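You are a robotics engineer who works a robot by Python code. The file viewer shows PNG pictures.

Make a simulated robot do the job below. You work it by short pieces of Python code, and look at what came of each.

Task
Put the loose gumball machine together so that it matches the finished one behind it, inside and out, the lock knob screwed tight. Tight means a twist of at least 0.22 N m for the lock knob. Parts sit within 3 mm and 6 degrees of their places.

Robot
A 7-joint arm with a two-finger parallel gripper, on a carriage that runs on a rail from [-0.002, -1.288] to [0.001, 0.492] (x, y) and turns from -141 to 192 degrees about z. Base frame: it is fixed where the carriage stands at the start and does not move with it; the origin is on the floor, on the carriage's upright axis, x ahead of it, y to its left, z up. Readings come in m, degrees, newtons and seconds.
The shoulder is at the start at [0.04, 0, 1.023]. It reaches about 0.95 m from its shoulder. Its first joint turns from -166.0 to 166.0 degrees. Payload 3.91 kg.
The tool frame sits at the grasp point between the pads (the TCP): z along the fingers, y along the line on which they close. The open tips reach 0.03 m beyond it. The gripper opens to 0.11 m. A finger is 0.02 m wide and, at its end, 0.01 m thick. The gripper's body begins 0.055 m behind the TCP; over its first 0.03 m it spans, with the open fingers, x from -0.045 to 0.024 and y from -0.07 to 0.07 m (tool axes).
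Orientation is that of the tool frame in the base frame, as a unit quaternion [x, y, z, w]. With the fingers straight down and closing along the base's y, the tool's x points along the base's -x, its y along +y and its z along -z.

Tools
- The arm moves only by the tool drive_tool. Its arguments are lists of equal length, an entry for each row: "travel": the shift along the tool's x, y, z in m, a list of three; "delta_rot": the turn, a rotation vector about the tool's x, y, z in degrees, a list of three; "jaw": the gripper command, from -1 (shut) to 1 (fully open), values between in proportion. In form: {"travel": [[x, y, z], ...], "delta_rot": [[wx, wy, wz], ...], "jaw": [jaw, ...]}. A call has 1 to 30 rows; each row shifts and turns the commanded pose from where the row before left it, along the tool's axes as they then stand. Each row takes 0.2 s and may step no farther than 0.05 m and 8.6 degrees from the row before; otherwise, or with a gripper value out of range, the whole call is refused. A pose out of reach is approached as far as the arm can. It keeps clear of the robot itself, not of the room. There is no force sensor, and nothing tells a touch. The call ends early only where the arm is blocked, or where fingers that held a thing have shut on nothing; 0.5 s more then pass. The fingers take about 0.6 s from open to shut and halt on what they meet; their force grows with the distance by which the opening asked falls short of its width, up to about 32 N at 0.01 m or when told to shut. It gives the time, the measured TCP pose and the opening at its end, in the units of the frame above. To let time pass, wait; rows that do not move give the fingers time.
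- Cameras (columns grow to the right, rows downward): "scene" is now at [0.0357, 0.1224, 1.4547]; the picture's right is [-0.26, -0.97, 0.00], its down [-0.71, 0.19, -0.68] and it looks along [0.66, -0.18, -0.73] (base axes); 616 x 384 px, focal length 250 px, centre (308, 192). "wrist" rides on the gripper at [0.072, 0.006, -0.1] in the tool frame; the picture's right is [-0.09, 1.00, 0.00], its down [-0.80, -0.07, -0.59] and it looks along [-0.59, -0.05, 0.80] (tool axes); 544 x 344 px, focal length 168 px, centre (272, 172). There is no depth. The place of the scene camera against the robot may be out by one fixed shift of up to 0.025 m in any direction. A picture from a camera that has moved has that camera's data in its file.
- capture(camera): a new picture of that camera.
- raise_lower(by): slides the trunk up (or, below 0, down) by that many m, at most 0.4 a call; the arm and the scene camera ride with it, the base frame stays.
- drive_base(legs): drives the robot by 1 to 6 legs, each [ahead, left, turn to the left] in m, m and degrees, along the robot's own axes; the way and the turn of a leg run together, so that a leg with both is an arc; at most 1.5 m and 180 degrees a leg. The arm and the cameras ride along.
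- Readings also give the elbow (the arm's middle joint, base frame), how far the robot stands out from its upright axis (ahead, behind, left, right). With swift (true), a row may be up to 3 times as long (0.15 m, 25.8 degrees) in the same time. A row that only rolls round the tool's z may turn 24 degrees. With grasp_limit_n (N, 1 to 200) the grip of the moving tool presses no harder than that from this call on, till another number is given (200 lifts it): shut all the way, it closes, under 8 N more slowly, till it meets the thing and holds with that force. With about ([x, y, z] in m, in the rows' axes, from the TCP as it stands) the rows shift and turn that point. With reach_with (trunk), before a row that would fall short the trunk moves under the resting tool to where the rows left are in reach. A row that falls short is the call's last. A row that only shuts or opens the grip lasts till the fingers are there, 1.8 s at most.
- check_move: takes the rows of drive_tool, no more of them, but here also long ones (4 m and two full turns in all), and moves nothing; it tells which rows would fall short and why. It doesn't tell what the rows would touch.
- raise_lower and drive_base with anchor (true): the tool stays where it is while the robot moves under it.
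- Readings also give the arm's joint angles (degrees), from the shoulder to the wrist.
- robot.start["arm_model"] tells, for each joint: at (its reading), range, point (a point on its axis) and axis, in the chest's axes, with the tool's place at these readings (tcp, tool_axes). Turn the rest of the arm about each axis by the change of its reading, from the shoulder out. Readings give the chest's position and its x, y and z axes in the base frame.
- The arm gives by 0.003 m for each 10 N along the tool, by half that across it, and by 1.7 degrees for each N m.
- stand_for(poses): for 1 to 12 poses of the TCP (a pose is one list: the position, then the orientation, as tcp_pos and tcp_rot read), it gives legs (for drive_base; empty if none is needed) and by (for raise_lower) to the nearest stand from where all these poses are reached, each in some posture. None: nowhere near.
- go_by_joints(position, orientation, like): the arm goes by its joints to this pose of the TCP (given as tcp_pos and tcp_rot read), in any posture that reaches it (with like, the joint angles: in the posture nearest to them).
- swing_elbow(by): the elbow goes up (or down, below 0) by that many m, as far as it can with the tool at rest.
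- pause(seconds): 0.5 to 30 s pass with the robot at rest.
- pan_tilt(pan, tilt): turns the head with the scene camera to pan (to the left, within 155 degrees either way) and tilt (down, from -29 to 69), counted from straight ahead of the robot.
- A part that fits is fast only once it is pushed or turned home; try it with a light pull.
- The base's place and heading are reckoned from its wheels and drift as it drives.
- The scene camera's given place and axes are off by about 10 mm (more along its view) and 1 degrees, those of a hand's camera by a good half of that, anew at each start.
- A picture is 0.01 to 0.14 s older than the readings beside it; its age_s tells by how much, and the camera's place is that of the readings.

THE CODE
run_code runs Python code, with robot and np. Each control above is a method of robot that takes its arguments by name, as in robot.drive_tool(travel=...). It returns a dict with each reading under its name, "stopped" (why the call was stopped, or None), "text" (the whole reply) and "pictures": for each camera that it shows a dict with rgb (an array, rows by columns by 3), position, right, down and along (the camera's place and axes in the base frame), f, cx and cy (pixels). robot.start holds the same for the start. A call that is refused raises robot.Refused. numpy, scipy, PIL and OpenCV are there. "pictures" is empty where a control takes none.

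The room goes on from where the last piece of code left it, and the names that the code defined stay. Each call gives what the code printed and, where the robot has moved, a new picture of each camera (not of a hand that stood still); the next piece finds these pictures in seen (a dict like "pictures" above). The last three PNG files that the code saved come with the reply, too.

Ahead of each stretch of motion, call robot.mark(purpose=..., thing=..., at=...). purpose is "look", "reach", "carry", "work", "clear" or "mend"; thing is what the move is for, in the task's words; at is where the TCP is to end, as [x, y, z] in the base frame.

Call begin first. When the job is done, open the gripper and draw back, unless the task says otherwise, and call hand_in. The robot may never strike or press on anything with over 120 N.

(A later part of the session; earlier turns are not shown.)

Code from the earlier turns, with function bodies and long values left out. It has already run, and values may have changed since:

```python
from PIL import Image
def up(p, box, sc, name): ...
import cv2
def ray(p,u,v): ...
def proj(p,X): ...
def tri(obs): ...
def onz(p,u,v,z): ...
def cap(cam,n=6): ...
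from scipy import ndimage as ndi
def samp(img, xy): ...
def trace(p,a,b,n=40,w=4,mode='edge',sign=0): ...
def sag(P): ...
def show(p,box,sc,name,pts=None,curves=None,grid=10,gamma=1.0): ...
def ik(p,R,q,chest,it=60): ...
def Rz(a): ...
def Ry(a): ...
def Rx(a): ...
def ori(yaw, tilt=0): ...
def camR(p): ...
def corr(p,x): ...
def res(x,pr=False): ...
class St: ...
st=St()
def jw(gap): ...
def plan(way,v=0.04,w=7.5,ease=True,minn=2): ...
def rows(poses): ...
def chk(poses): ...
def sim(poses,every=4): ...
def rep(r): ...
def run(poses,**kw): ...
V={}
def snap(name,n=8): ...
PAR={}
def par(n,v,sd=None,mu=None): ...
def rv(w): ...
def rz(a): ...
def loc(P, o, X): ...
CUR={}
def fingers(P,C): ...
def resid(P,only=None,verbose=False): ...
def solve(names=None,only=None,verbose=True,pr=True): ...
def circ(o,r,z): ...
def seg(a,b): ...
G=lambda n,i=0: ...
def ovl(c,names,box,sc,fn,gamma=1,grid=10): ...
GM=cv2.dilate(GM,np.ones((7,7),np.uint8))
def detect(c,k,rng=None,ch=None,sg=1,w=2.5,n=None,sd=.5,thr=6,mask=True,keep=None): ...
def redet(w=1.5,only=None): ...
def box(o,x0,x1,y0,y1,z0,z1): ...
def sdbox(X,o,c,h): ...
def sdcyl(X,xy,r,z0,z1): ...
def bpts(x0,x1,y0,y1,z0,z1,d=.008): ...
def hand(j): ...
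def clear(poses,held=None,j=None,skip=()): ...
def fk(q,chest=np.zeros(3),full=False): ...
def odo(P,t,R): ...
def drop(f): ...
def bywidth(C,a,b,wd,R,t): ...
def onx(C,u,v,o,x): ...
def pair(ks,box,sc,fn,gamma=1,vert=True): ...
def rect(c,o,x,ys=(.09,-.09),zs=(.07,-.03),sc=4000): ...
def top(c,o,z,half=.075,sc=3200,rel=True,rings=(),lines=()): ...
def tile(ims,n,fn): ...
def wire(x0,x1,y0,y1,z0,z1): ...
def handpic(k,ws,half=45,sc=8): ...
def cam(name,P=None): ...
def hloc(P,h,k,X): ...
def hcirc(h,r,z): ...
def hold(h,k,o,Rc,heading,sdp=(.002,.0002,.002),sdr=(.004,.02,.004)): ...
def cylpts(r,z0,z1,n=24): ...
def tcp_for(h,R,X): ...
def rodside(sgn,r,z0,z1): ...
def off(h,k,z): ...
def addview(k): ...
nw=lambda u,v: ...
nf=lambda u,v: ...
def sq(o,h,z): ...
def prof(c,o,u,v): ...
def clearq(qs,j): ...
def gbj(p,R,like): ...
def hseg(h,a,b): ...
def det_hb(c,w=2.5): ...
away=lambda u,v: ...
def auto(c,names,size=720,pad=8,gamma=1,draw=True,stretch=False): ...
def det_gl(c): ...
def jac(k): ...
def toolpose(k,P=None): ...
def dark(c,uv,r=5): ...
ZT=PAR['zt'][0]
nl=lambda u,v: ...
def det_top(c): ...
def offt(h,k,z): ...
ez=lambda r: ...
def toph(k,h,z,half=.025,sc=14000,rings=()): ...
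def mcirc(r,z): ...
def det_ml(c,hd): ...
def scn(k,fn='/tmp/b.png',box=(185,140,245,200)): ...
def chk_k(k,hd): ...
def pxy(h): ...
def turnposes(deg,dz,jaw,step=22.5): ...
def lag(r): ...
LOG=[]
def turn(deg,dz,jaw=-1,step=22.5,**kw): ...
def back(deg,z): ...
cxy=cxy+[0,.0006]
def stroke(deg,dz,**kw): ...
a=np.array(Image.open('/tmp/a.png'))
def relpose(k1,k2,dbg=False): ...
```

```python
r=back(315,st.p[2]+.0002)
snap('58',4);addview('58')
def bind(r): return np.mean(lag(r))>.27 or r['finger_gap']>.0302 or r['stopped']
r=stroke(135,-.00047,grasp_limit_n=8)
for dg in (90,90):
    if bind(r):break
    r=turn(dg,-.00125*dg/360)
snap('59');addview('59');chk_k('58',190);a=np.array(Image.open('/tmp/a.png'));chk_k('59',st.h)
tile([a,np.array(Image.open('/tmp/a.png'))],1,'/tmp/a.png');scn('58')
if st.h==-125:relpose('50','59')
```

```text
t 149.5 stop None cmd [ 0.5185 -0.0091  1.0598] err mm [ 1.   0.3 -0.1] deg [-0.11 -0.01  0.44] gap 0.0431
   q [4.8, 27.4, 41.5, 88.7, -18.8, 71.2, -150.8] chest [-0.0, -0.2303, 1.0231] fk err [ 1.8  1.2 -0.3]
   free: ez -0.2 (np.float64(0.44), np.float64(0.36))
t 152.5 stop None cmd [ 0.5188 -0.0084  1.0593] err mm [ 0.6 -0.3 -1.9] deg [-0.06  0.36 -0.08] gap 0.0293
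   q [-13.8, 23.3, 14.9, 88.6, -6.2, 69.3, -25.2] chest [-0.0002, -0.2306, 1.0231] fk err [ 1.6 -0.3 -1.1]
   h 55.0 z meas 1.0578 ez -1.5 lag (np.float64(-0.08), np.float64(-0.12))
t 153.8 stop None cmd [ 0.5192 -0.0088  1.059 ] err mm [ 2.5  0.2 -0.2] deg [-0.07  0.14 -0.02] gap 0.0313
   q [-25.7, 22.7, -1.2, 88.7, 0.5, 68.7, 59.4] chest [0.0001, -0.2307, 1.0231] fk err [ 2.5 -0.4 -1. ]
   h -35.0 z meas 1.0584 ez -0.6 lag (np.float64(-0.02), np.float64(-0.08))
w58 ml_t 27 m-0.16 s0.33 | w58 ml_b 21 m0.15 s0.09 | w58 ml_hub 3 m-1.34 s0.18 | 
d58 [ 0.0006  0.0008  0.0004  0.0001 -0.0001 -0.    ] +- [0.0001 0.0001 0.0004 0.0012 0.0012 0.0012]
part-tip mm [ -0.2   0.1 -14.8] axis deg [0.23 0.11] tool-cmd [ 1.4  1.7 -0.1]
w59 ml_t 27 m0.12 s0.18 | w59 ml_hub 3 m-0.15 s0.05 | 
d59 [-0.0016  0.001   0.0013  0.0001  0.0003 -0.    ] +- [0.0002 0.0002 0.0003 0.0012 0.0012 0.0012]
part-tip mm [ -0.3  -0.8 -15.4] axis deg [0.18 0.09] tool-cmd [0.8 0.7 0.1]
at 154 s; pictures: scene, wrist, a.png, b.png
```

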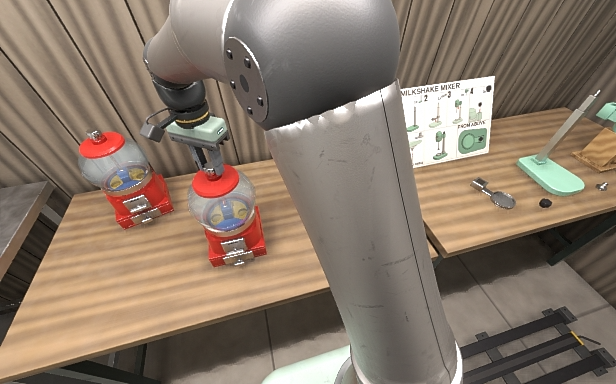

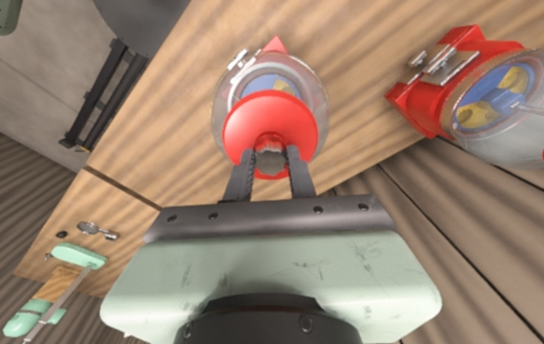

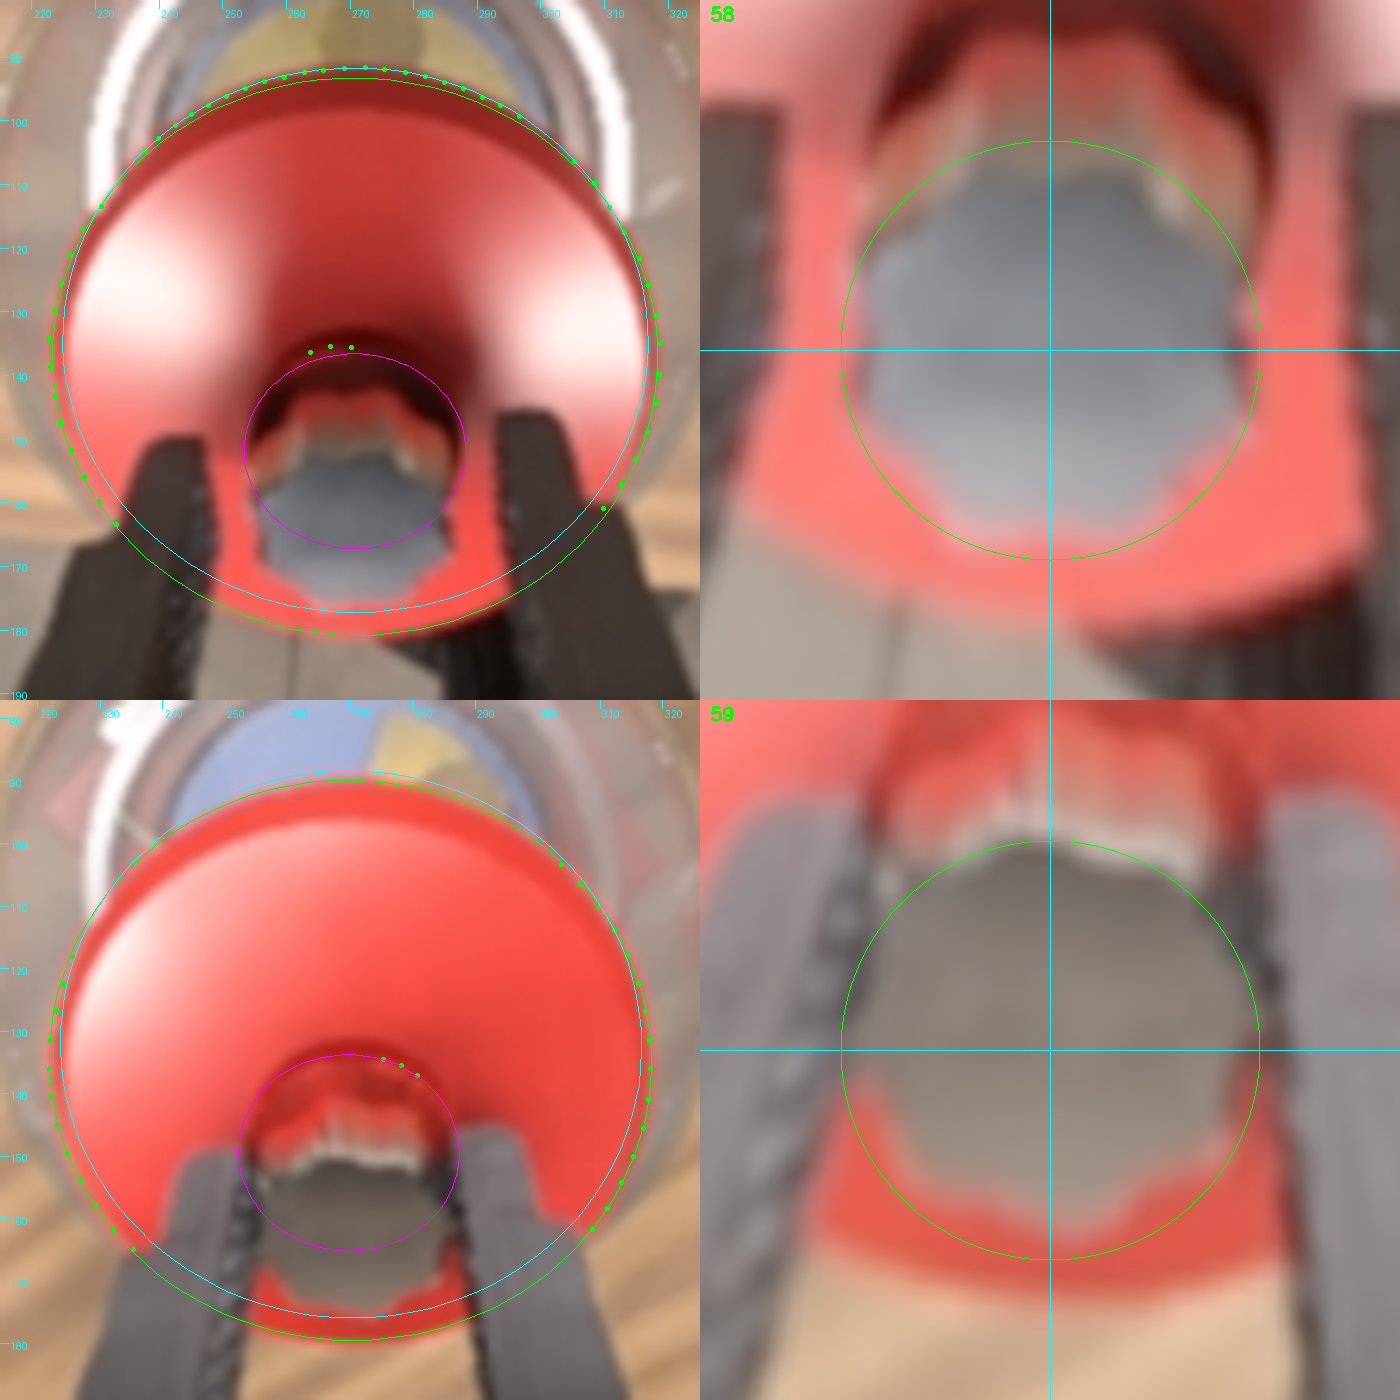

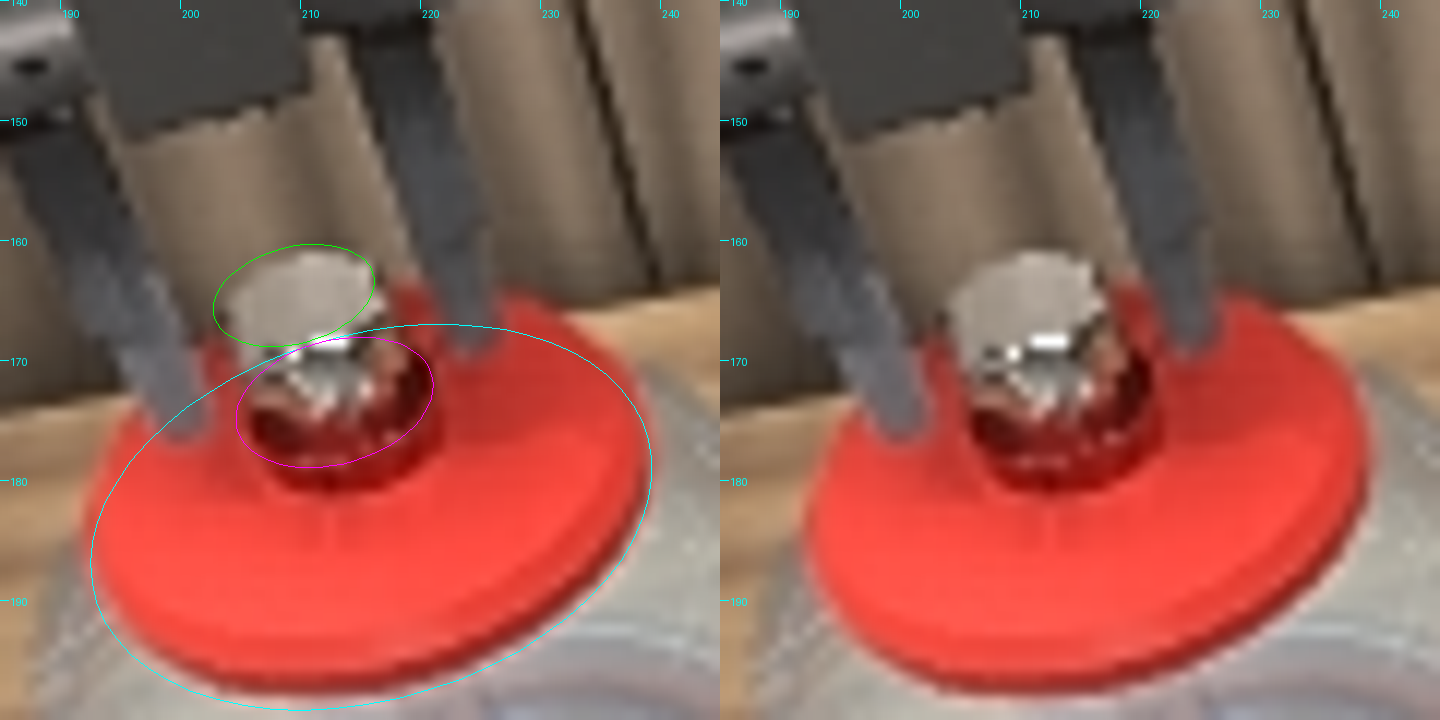

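```python
pair(['s44','s58','s59'],(180,150,280,280),5,'/tmp/a.png',vert=False)
relpose('49','59');relpose('57','59')
tile([auto('w59',['r_lid','r_lidhub','r_knob','r_ringb','r_ringt'],size=700),toph('59','hk',.0118,half=.05,sc=7000)],2,'/tmp/b.png')
def shiftS(k1,k2,box):
    g=lambda k:V[k]['s']['rgb'][box[1]:box[3],box[0]:box[2]].astype(np.float32)@np.float32([1,-1,0])
    W=np.eye(2,3,dtype=np.float32);cc,W=cv2.findTransformECC(g(k1),g(k2),W,cv2.MOTION_EUCLIDEAN);c=np.array([(box[2]-box[0])/2,(box[3]-box[1])/2,1]);return np.round(W@c-c[:2],2),round(np.degrees(W[1,0]),2)
for k in['48','52','58','59']:print(k,shiftS('44',k,(200,228,275,272)),shiftS('44',k,(100,190,180,232)))
```

```text
49 59 n 4973 mm [0.06 0.37 0.49] deg [ 0.001  0.045 -0.082] rms 0.0140
57 59 n 6122 mm [ 0.35 -1.1   0.02] deg [ 0.036 -0.067  0.138] rms 0.0152
48 (array([-0.03, -0.06]), np.float32(0.06)) (array([-0.09, -0.07]), np.float32(-0.07))
52 (array([-0.03, -0.02]), np.float32(0.09)) (array([-0.07, -0.06]), np.float32(-0.09))
58 (array([-0.02, -0.09]), np.float32(0.1)) (array([-0.05, -0.08]), np.float32(-0.06))
59 (array([-0.17, -0.01]), np.float32(0.13)) (array([-0.1 , -0.02]), np.float32(-0.13))
at 154 s; pictures: a.png, b.png
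```

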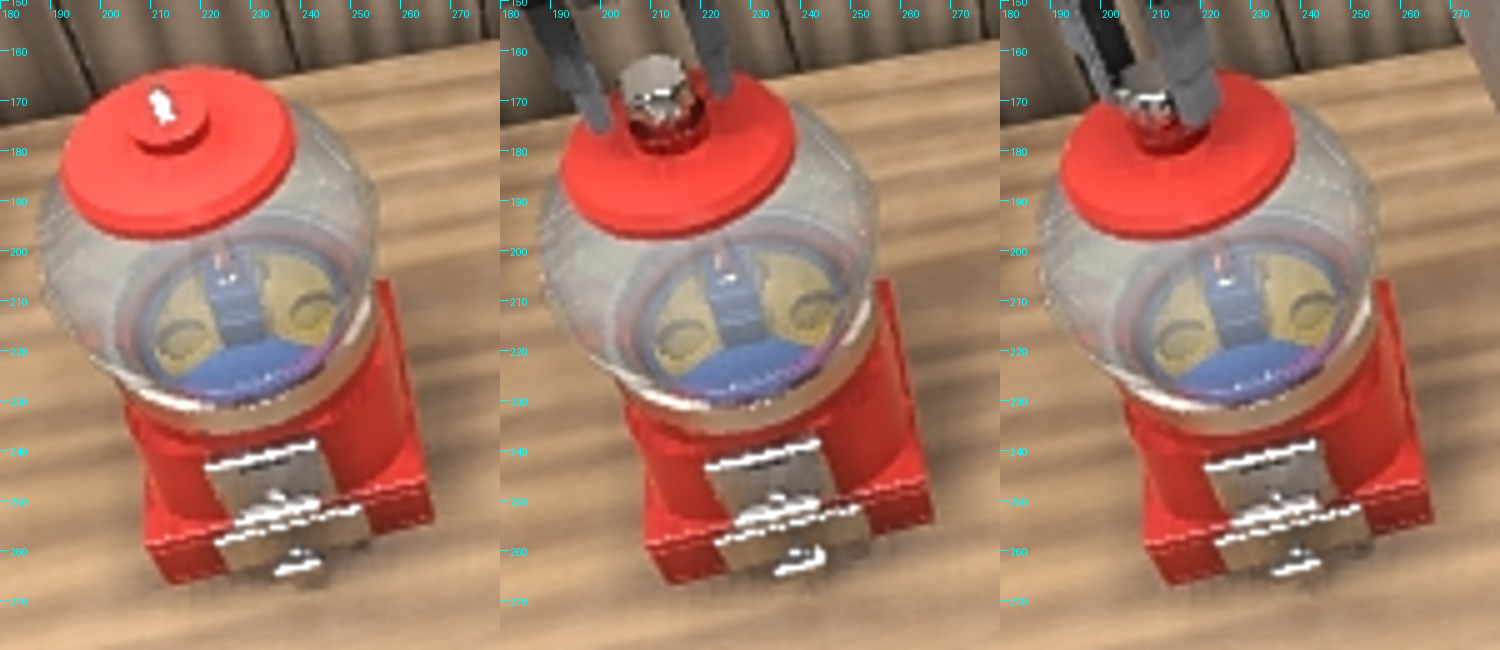

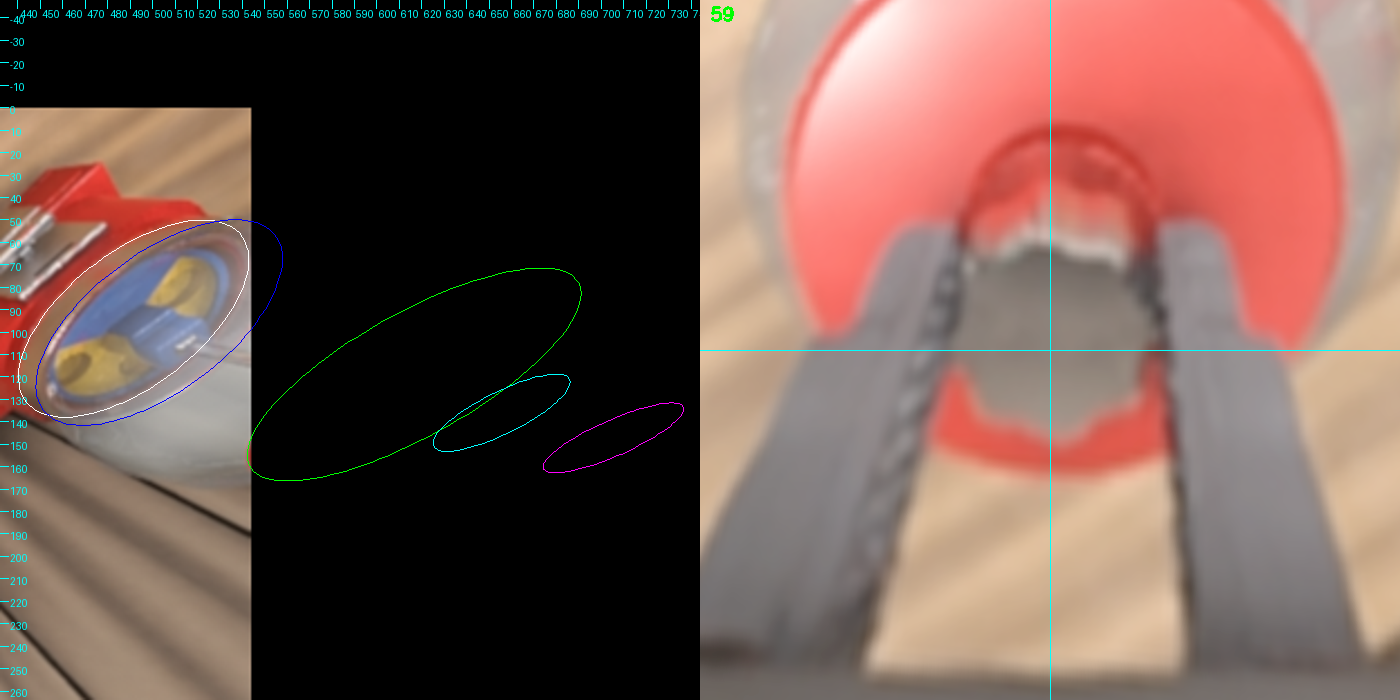

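```python
def lobes(k):
    t,R=toolpose(k);C=cam('w'+k);an=np.radians(np.arange(-62,62.1,2));rr=np.arange(.009,.0175,.0001);pts=[]
    for a in an:
        Q=np.stack([-rr*np.cos(a),rr*np.sin(a),np.full(len(rr),.0118)],1);v=samp(C['rgb'],proj(C,Q@R.T+t))@np.array([1,-1,0.])
        j=np.argmax(v>(v[:8].mean()+v.max())/2);pts.append(rr[j])
    pts=np.array(pts);A=np.stack([np.cos(an),np.sin(an),np.cos(8*an),np.sin(8*an)],1);c=np.linalg.lstsq(A,pts-.0136,rcond=None)[0]
    a2=np.arctan2(pts*np.sin(an)-c[1],pts*np.cos(an)-c[0]);A=np.stack([np.cos(an),np.sin(an),np.cos(8*a2),np.sin(8*a2)],1);c=np.linalg.lstsq(A,pts-.0136,rcond=None)[0]
    return round((np.degrees(np.arctan2(c[3],c[2]))/8-22.5+8)%45-8,1)
print({k:lobes(k) for k in['48','49','50','52','53','54','55','56','57','58','59']})
r=stroke(8,0,grasp_limit_n=22)
snap('60');addview('60');chk_k('60',st.h);relpose('59','60');print(lobes('60'),shiftS('44','60',(200,228,275,272)))
```

```text
{'48': np.float64(-0.2), '49': np.float64(1.4), '50': np.float64(-1.5), '52': np.float64(0.1), '53': np.float64(-1.6), '54': np.float64(-0.2), '55': np.float64(-1.5), '56': np.float64(-0.7), '57': np.float64(-0.8), '58': np.float64(-1.1), '59': np.float64(28.5)}
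t 154.8 stop None cmd [ 0.5192 -0.0088  1.059 ] err mm [ 2.6 -0.1 -0.1] deg [-0.28  0.23 -0.18] gap 0.0301
   q [-26.8, 22.8, -2.7, 88.5, 1.0, 69.0, 67.1] chest [0.0001, -0.2306, 1.0231] fk err [ 2.7 -0.8 -0.6]
   h -43.0 z meas 1.0587 ez -0.4 lag (np.float64(-0.18), np.float64(-0.25))
w60 ml_t 29 m0.13 s0.26 | w60 ml_b 1 m0.70 s0.00 | w60 ml_hub 2 m-0.24 s0.13 | 
d60 [-0.001   0.001   0.0015  0.0002  0.0001 -0.    ] +- [0.0002 0.0002 0.0003 0.0012 0.0012 0.0012]
part-tip mm [ -0.5  -1.  -15.7] axis deg [0.35 0.3 ] tool-cmd [ 0.7  0.6 -0.2]
59 60 n 47467 mm [-2.6  -0.01  1.71] deg [-0.274 -0.337 -0.278] rms 0.0098
-6.9 (array([-0.11, -0.  ]), np.float32(0.05))
at 155 s; pictures: scene, wrist, a.png, b.png
```

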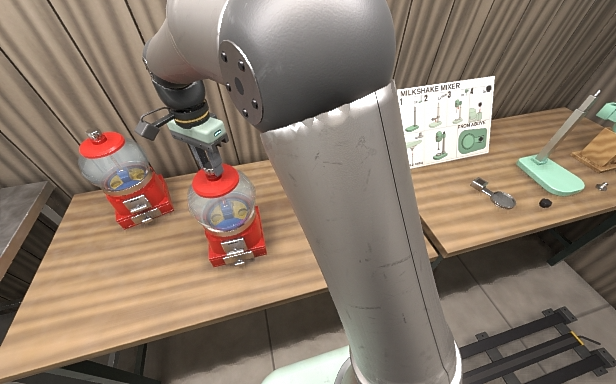

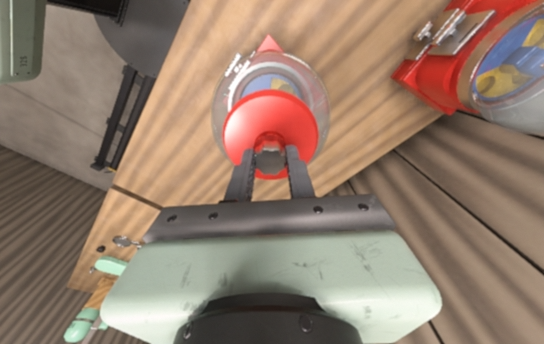

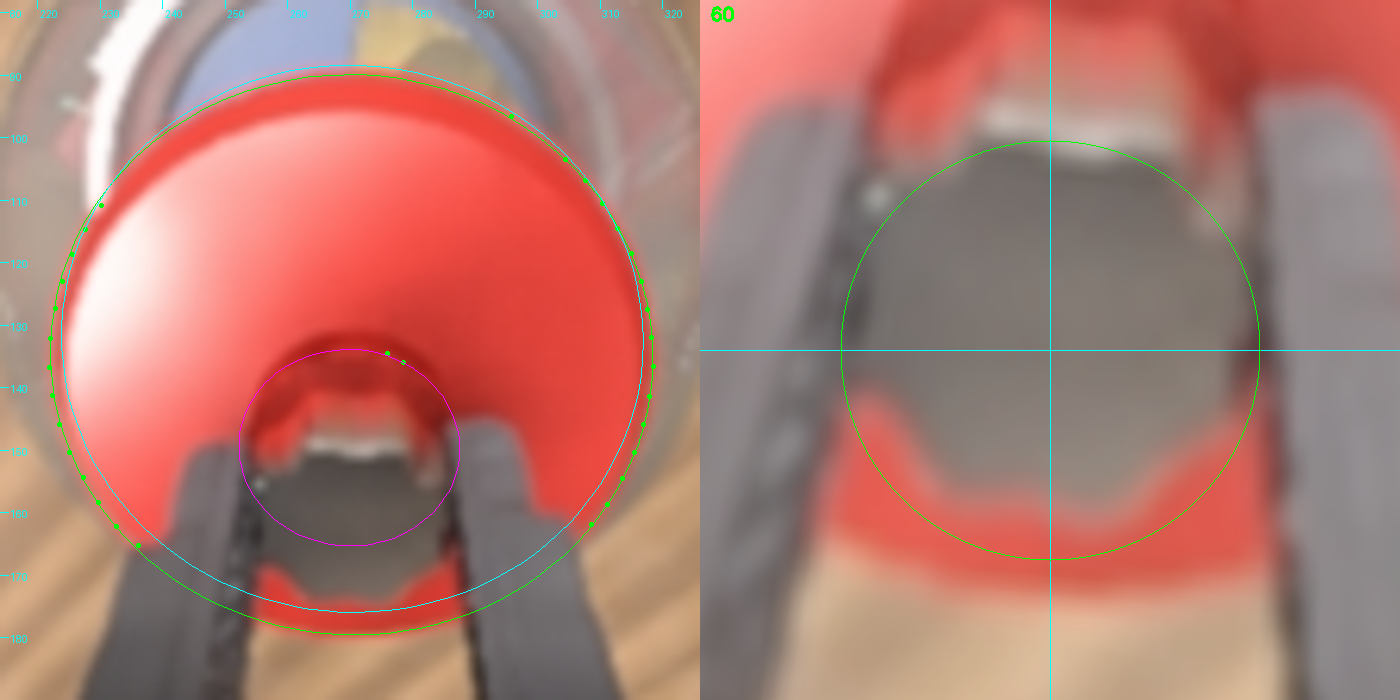

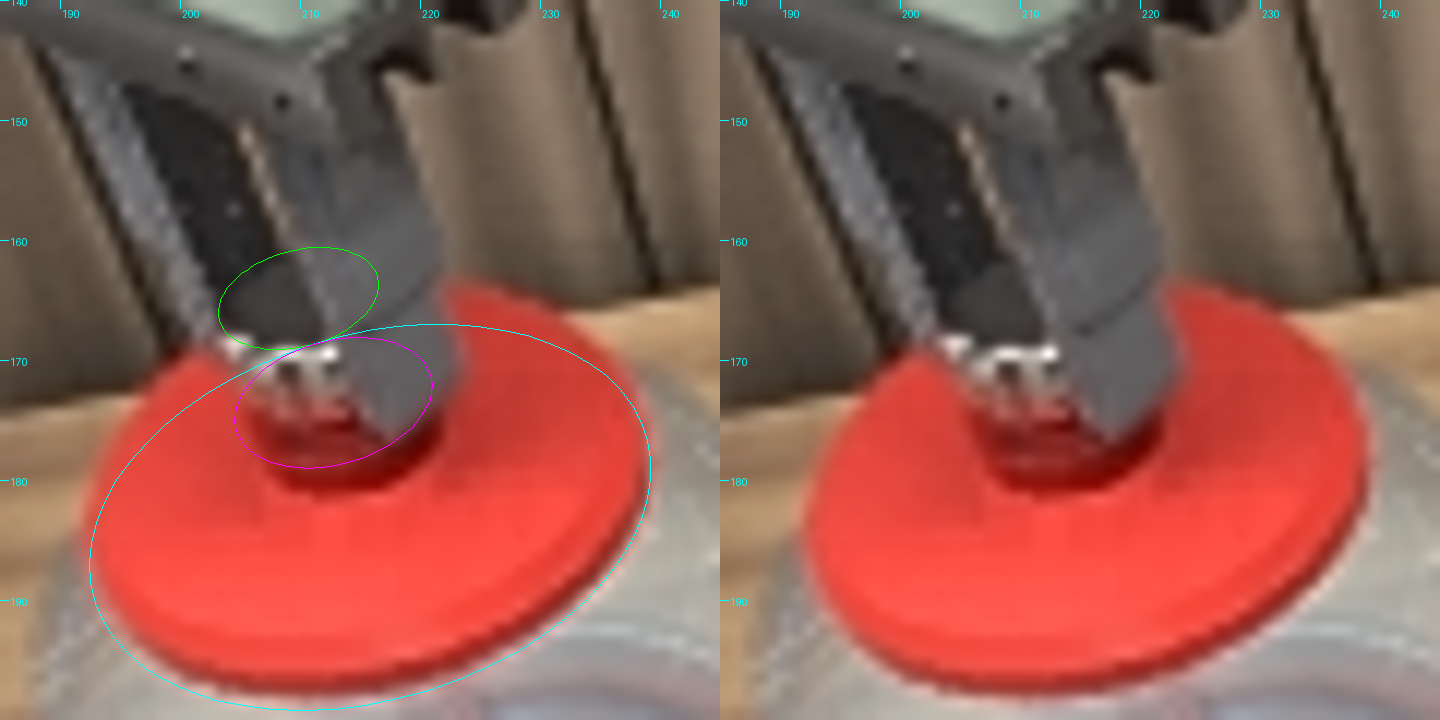

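```python
r=turn(15,0,step=5)
snap('61');addview('61');chk_k('61',st.h);relpose('60','61');print(lobes('61'),shiftS('44','61',(200,228,275,272)))
```

```text
t 155.9 stop None cmd [ 0.5192 -0.0089  1.059 ] err mm [ 1.6  0.4 -0.1] deg [-0.25  0.27  0.87] gap 0.0293
   q [-28.6, 22.8, -5.1, 88.6, 2.0, 69.0, 80.2] chest [-0.0001, -0.2306, 1.0231] fk err [ 2.1 -0.8 -0.8]
   h -58.0 z meas 1.0586 ez -0.4 lag (np.float64(0.87), np.float64(0.87))
w61 ml_t 25 m0.10 s0.36 | 
d61 [-0.0009  0.0019  0.0007  0.0002  0.0002 -0.    ] +- [0.0003 0.0003 0.0004 0.0012 0.0012 0.0012]
part-tip mm [ -0.5  -0.9 -16.3] axis deg [0.33 0.27] tool-cmd [ 0.7  0.8 -0.8]
60 61 n 27630 mm [-2.88  1.84 -2.  ] deg [-0.194 -0.105  0.217] rms 0.0155
2.2 (array([-0.1 , -0.05]), np.float32(0.01))
at 156 s; pictures: scene, wrist, a.png, b.png
```

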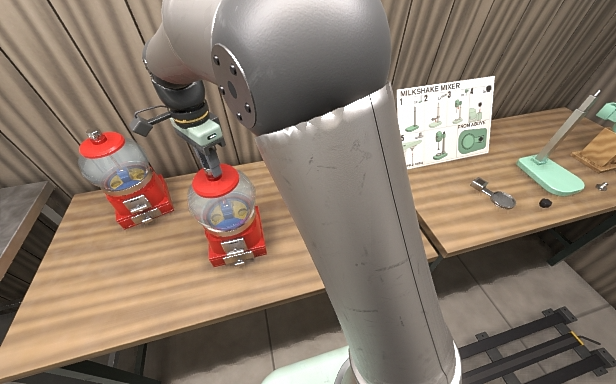

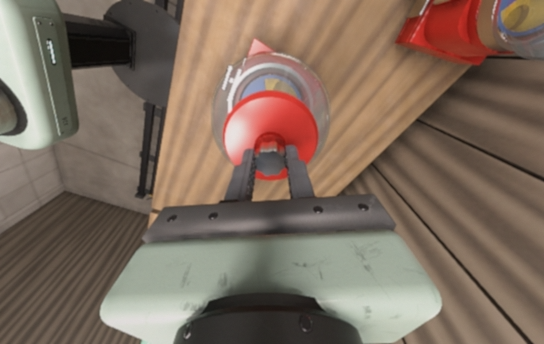

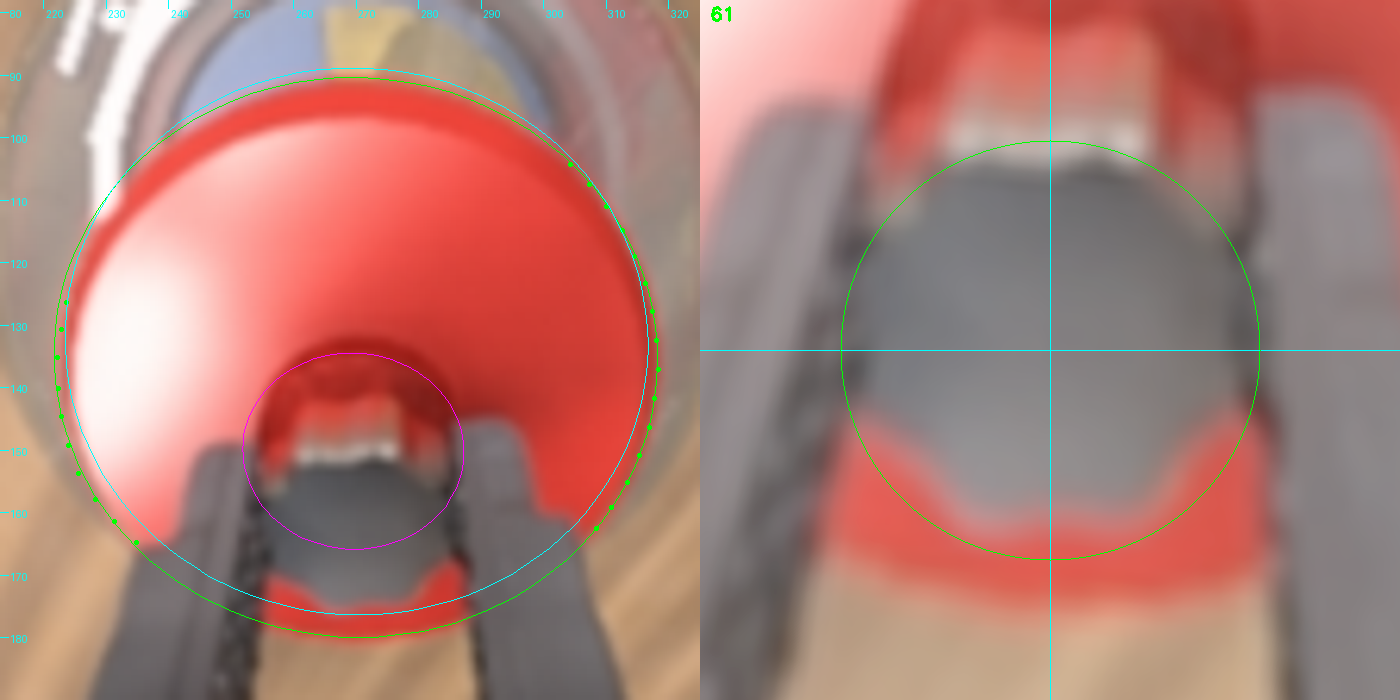

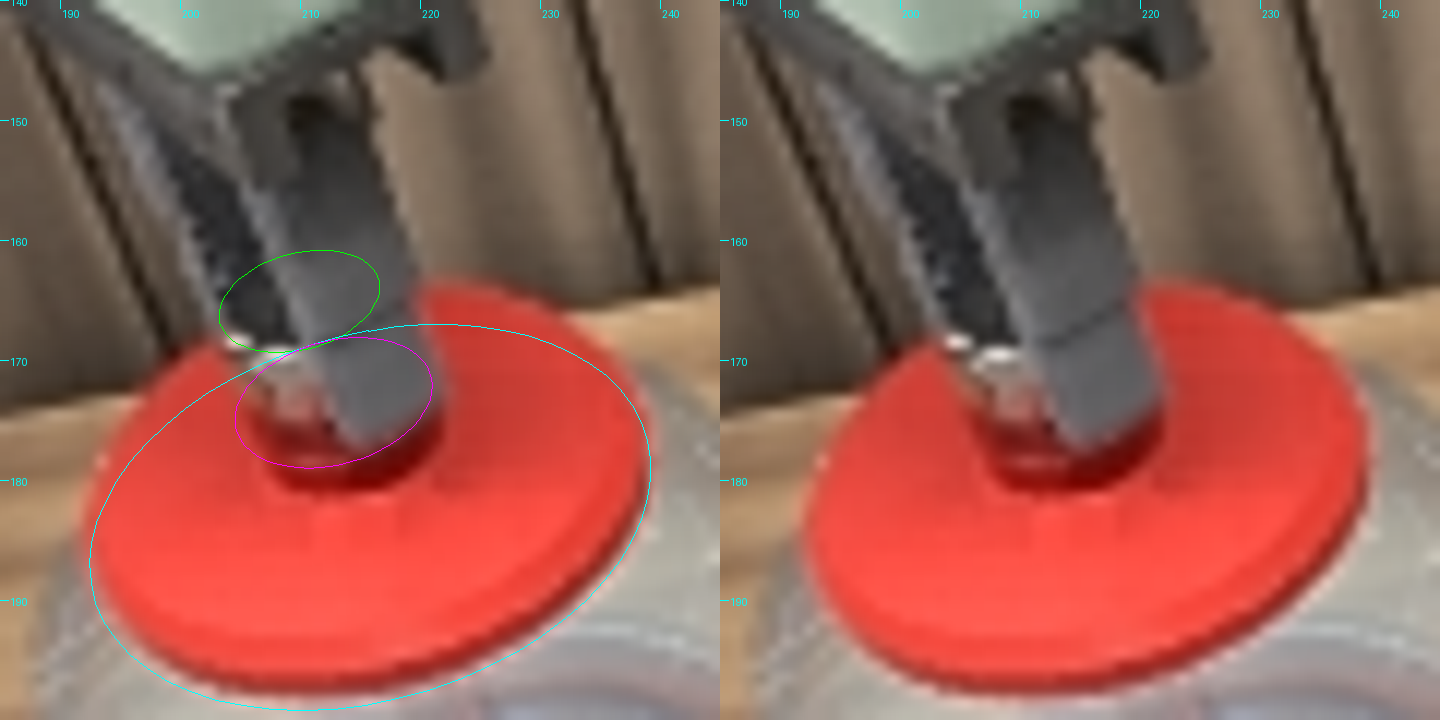

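```python
pend=np.array([.47,-.12,1.17])
robot.mark(purpose='clear',thing='lock knob',at=pend.tolist())
r=run([(st.p.copy(),st.R.copy(),jw(.06))]);print(lag(r))
snap('62');addview('62');chk_k('62',st.h);relpose('61','62');print(lobes('62'),shiftS('44','62',(200,228,275,272)))
```

```text
t 156.4 stop None cmd [ 0.5192 -0.0089  1.059 ] err mm [ 2.   0.8 -1. ] deg [ 0.21  0.14 -0.15] gap 0.0604
   q [-28.6, 22.7, -5.2, 88.8, 2.5, 68.7, 81.0] chest [0.0002, -0.2303, 1.0231] fk err [ 2.1  0.2 -1. ]
(np.float64(-0.15), np.float64(-0.21))
w62 ml_t 18 m0.12 s0.33 | w62 ml_hub 2 m-0.24 s0.10 | 
d62 [-0.0008  0.0012  0.0006  0.0002  0.0002 -0.    ] +- [0.0003 0.0002 0.0004 0.0012 0.0012 0.0012]
part-tip mm [ -0.1   0.4 -16.2] axis deg [ 0.32 -0.29] tool-cmd [ 1.   1.8 -0.7]
61 62 n 53733 mm [ 8.69 -7.2   6.79] deg [0.539 0.875 0.13 ] rms 0.0134
3.3 (array([-0.03,  0.02]), np.float32(0.01))
at 156 s; pictures: scene, wrist, a.png, b.png
```

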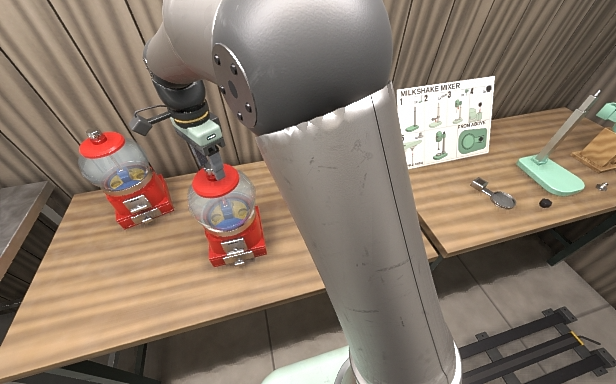

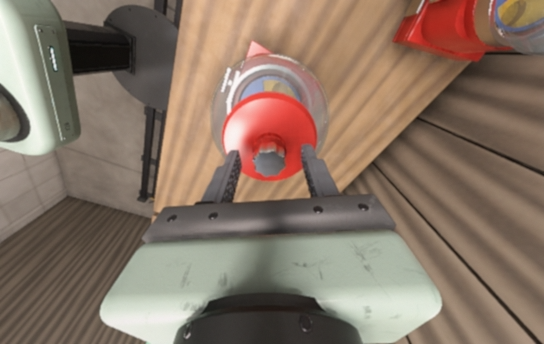

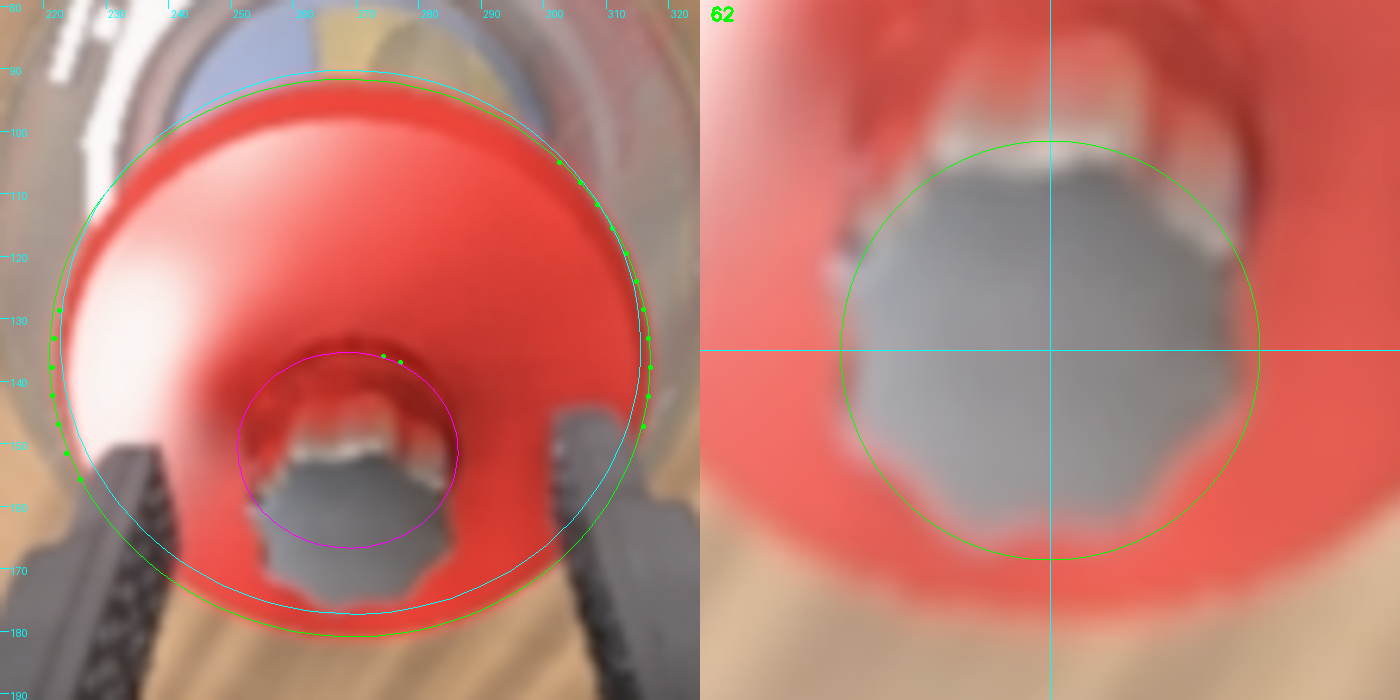

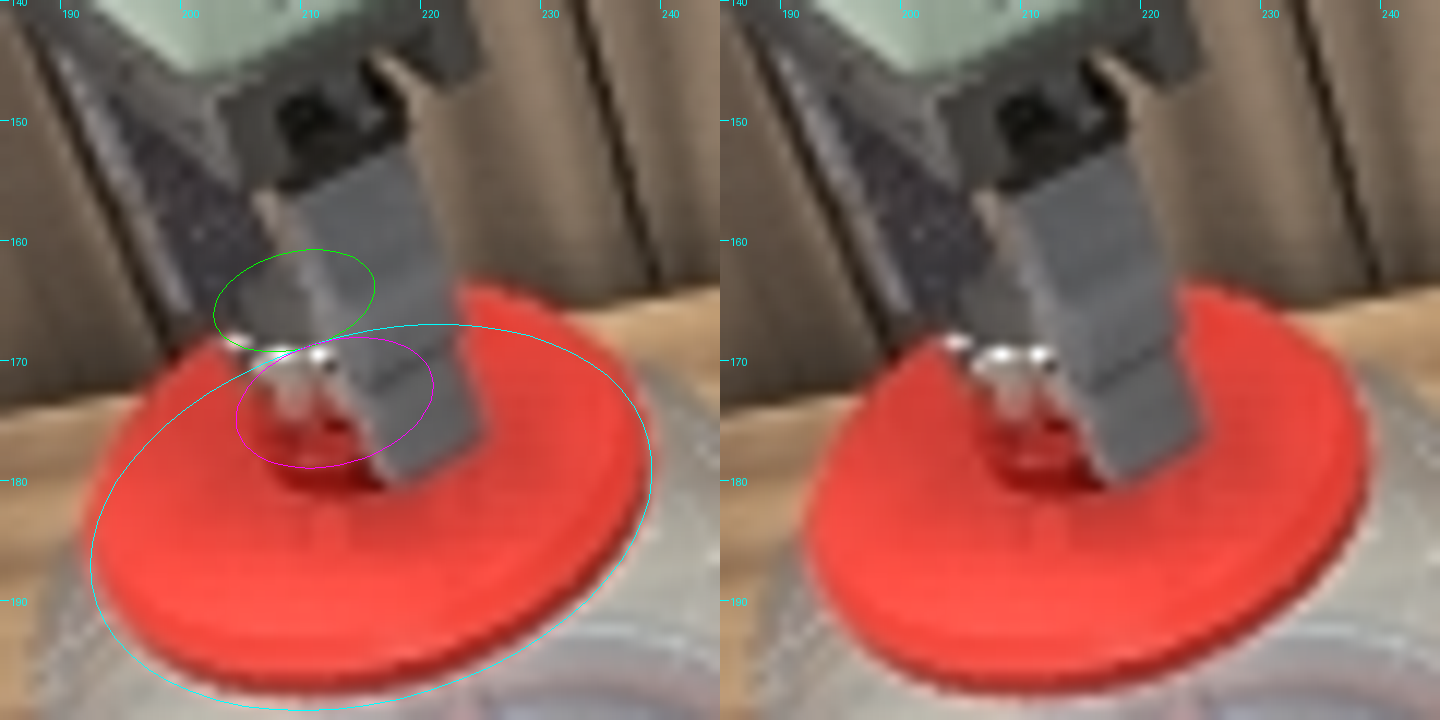

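```python
pend=np.array([.42,-.14,1.15])
robot.mark(purpose='clear',thing='lock knob',at=pend.tolist())
ps=plan([(st.p+[-.001,-.001,.045],st.R,jw(.09)),(pend,st.R,1)],v=.04)
sim(ps,2);clear(ps);txt=chk(ps);print(txt)
if 'every row' in txt:
    r=run(ps)
    snap('63');addview('63')
    show(cam('s63'),(70,115,285,280),6,'/tmp/a.png')
    C=cam('w63');uv=proj(C,loc(PAR,'base',[0,0,.17]))[0].astype(int)
    show(C,(uv[0]-85,max(uv[1]-70,0),uv[0]+115,uv[1]+70),6,'/tmp/b.png')
```

```text
0 [ 0.519 -0.009  1.077] [-29.  22.  -5.  87.   2.  71.  81.] e0.000 elb [ 0.2  -0.15  1.36] wr [ 0.52 -0.01  1.28]
2 [ 0.51  -0.021  1.123] [-28.  18.  -6.  85.   2.  77.  81.] e0.000 elb [ 0.18 -0.16  1.37] wr [ 0.51 -0.02  1.33]
4 [ 0.465 -0.081  1.146] [-26.   8.  -7.  95.   1.  77.  76.] e0.000 elb [ 0.12 -0.2   1.39] wr [ 0.46 -0.08  1.35]
6 [ 0.42 -0.14  1.15] [-23.  -1.  -9. 105.  -0.  76.  72.] e0.000 elb [ 0.07 -0.22  1.4 ] wr [ 0.42 -0.14  1.35]
7 rows; {'rod/hand': (32, 0), 'lid/hand': (31, 0)}
every row is in reach
t 158.3 stop None cmd [ 0.42 -0.14  1.15] err mm [ 2.5 -0.1 -1.9] deg [ 0.1  -0.06 -0.15] gap 0.1082
   q [-22.6, -0.5, -9.1, 104.3, -0.1, 76.0, 71.5] chest [0.0003, -0.2302, 1.0231] fk err [ 3.5  0.5 -0.8]
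at 158 s; pictures: scene, wrist, a.png, b.png
```

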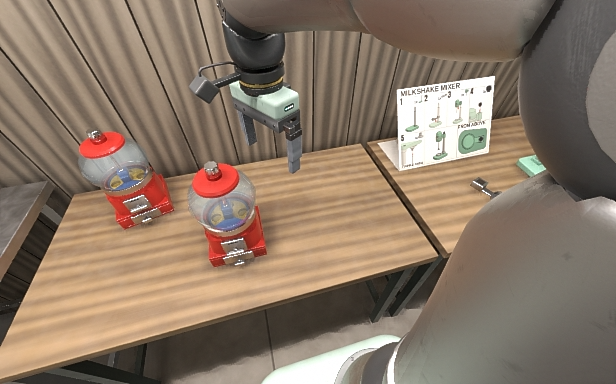

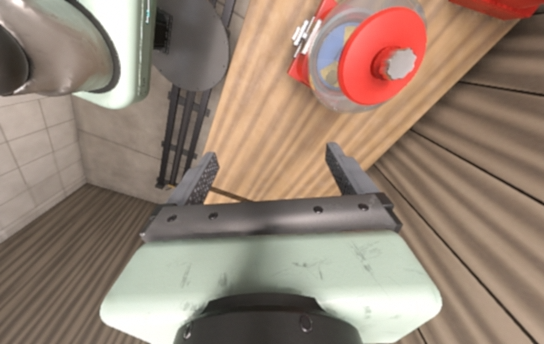

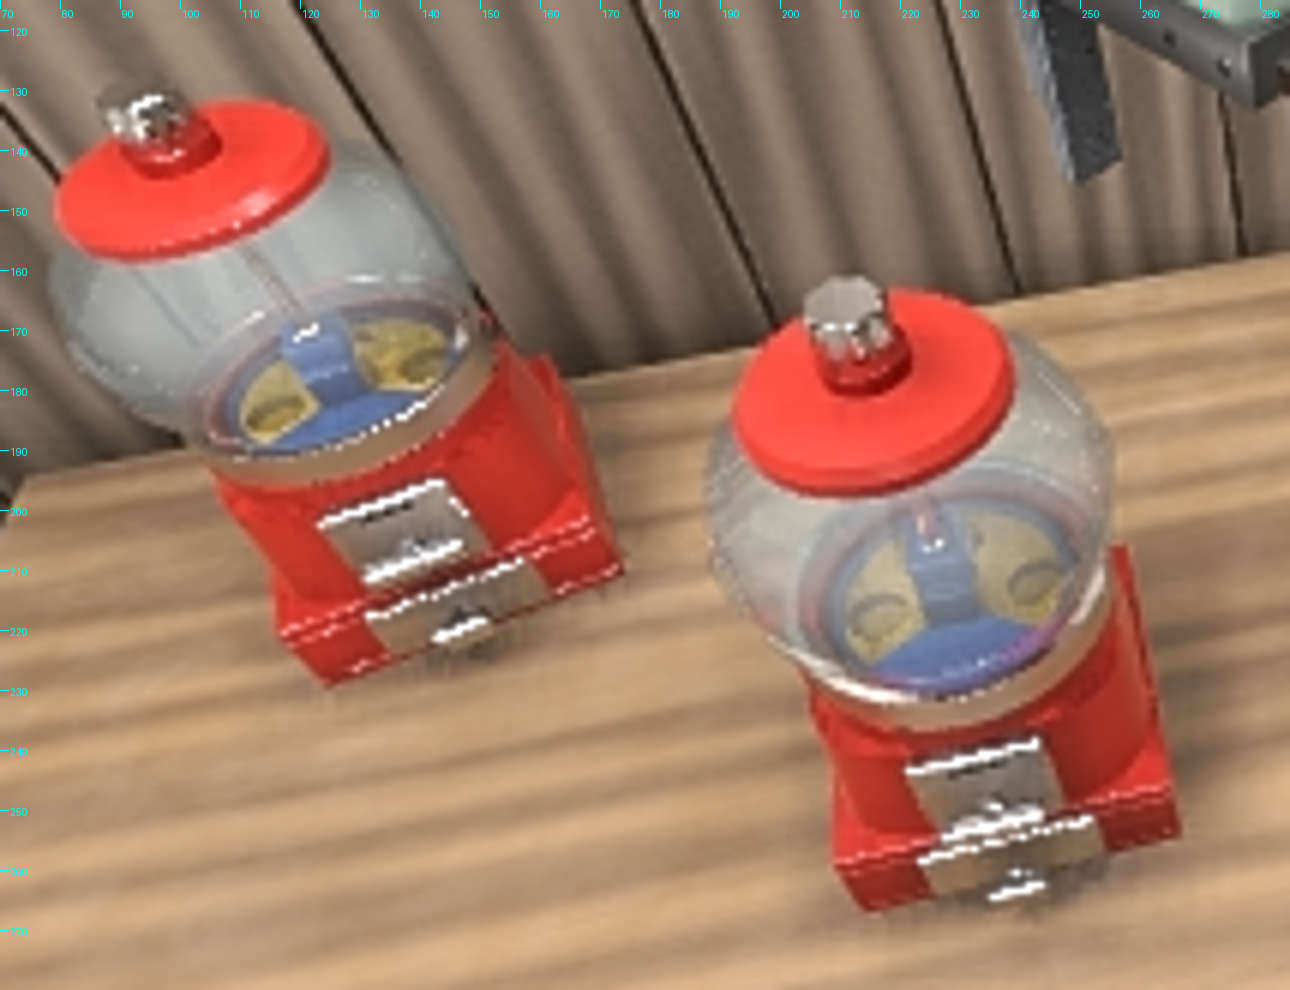

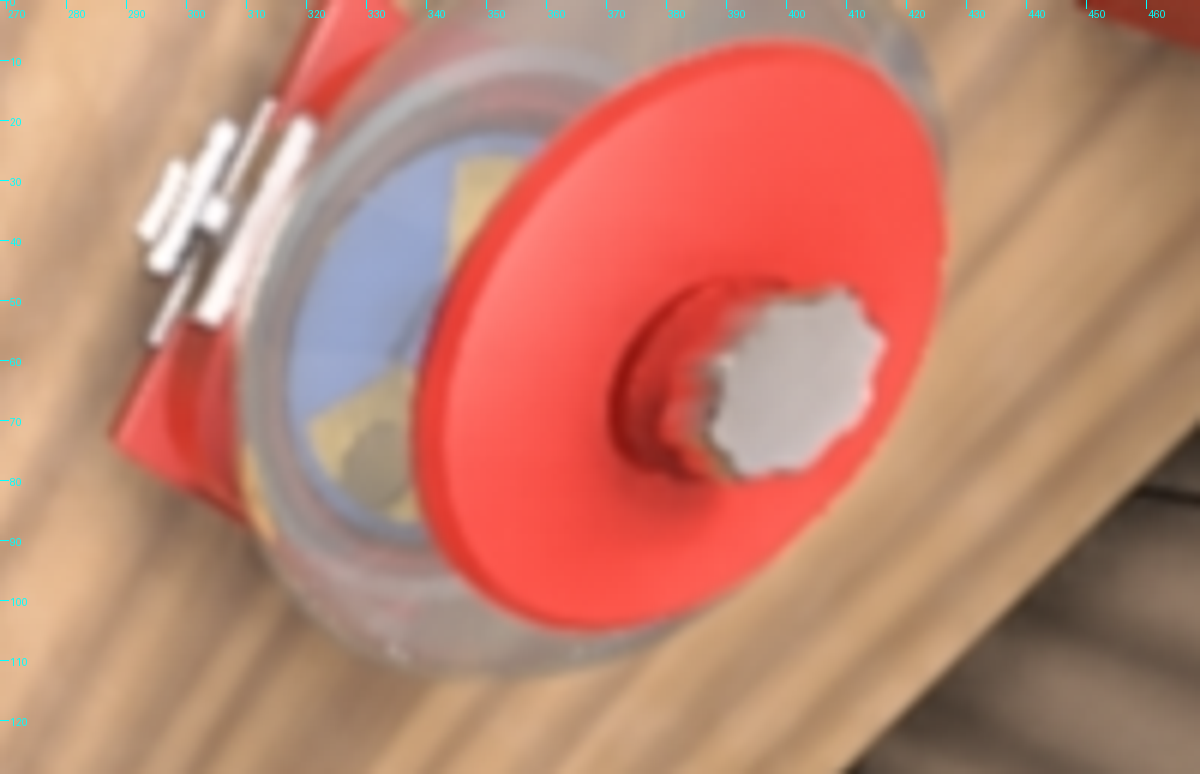

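```python
nm=['r_knob','r_lidhub','r_lid','r_ringt','r_ringb']
for k in nm:
    X=CUR[k](PAR,np.array([0,np.pi]),cam('s63'));print(k,round(X[0,2]-ZT,4),round(np.linalg.norm(X[0]-X[1])/2,4))
a=auto('s63',nm[:3],size=700,pad=4)
sv=PAR['ref'].copy();PAR['ref']=PAR['base']+[0,.0008,0]
b=auto('s63',nm[:3],size=700,pad=4);c=auto('w63',nm[:3],size=700,pad=4);d=auto('s63',nm,size=700,pad=4)
PAR['ref']=sv
tile([a,b,c,d],2,'/tmp/a.png')
```

```text
r_knob 0.305 0.015
r_lidhub 0.2817 0.0179
r_lid 0.2535 0.053
r_ringt 0.142 0.0705
r_ringb 0.125 0.0705
at 158 s; pictures: a.png
```

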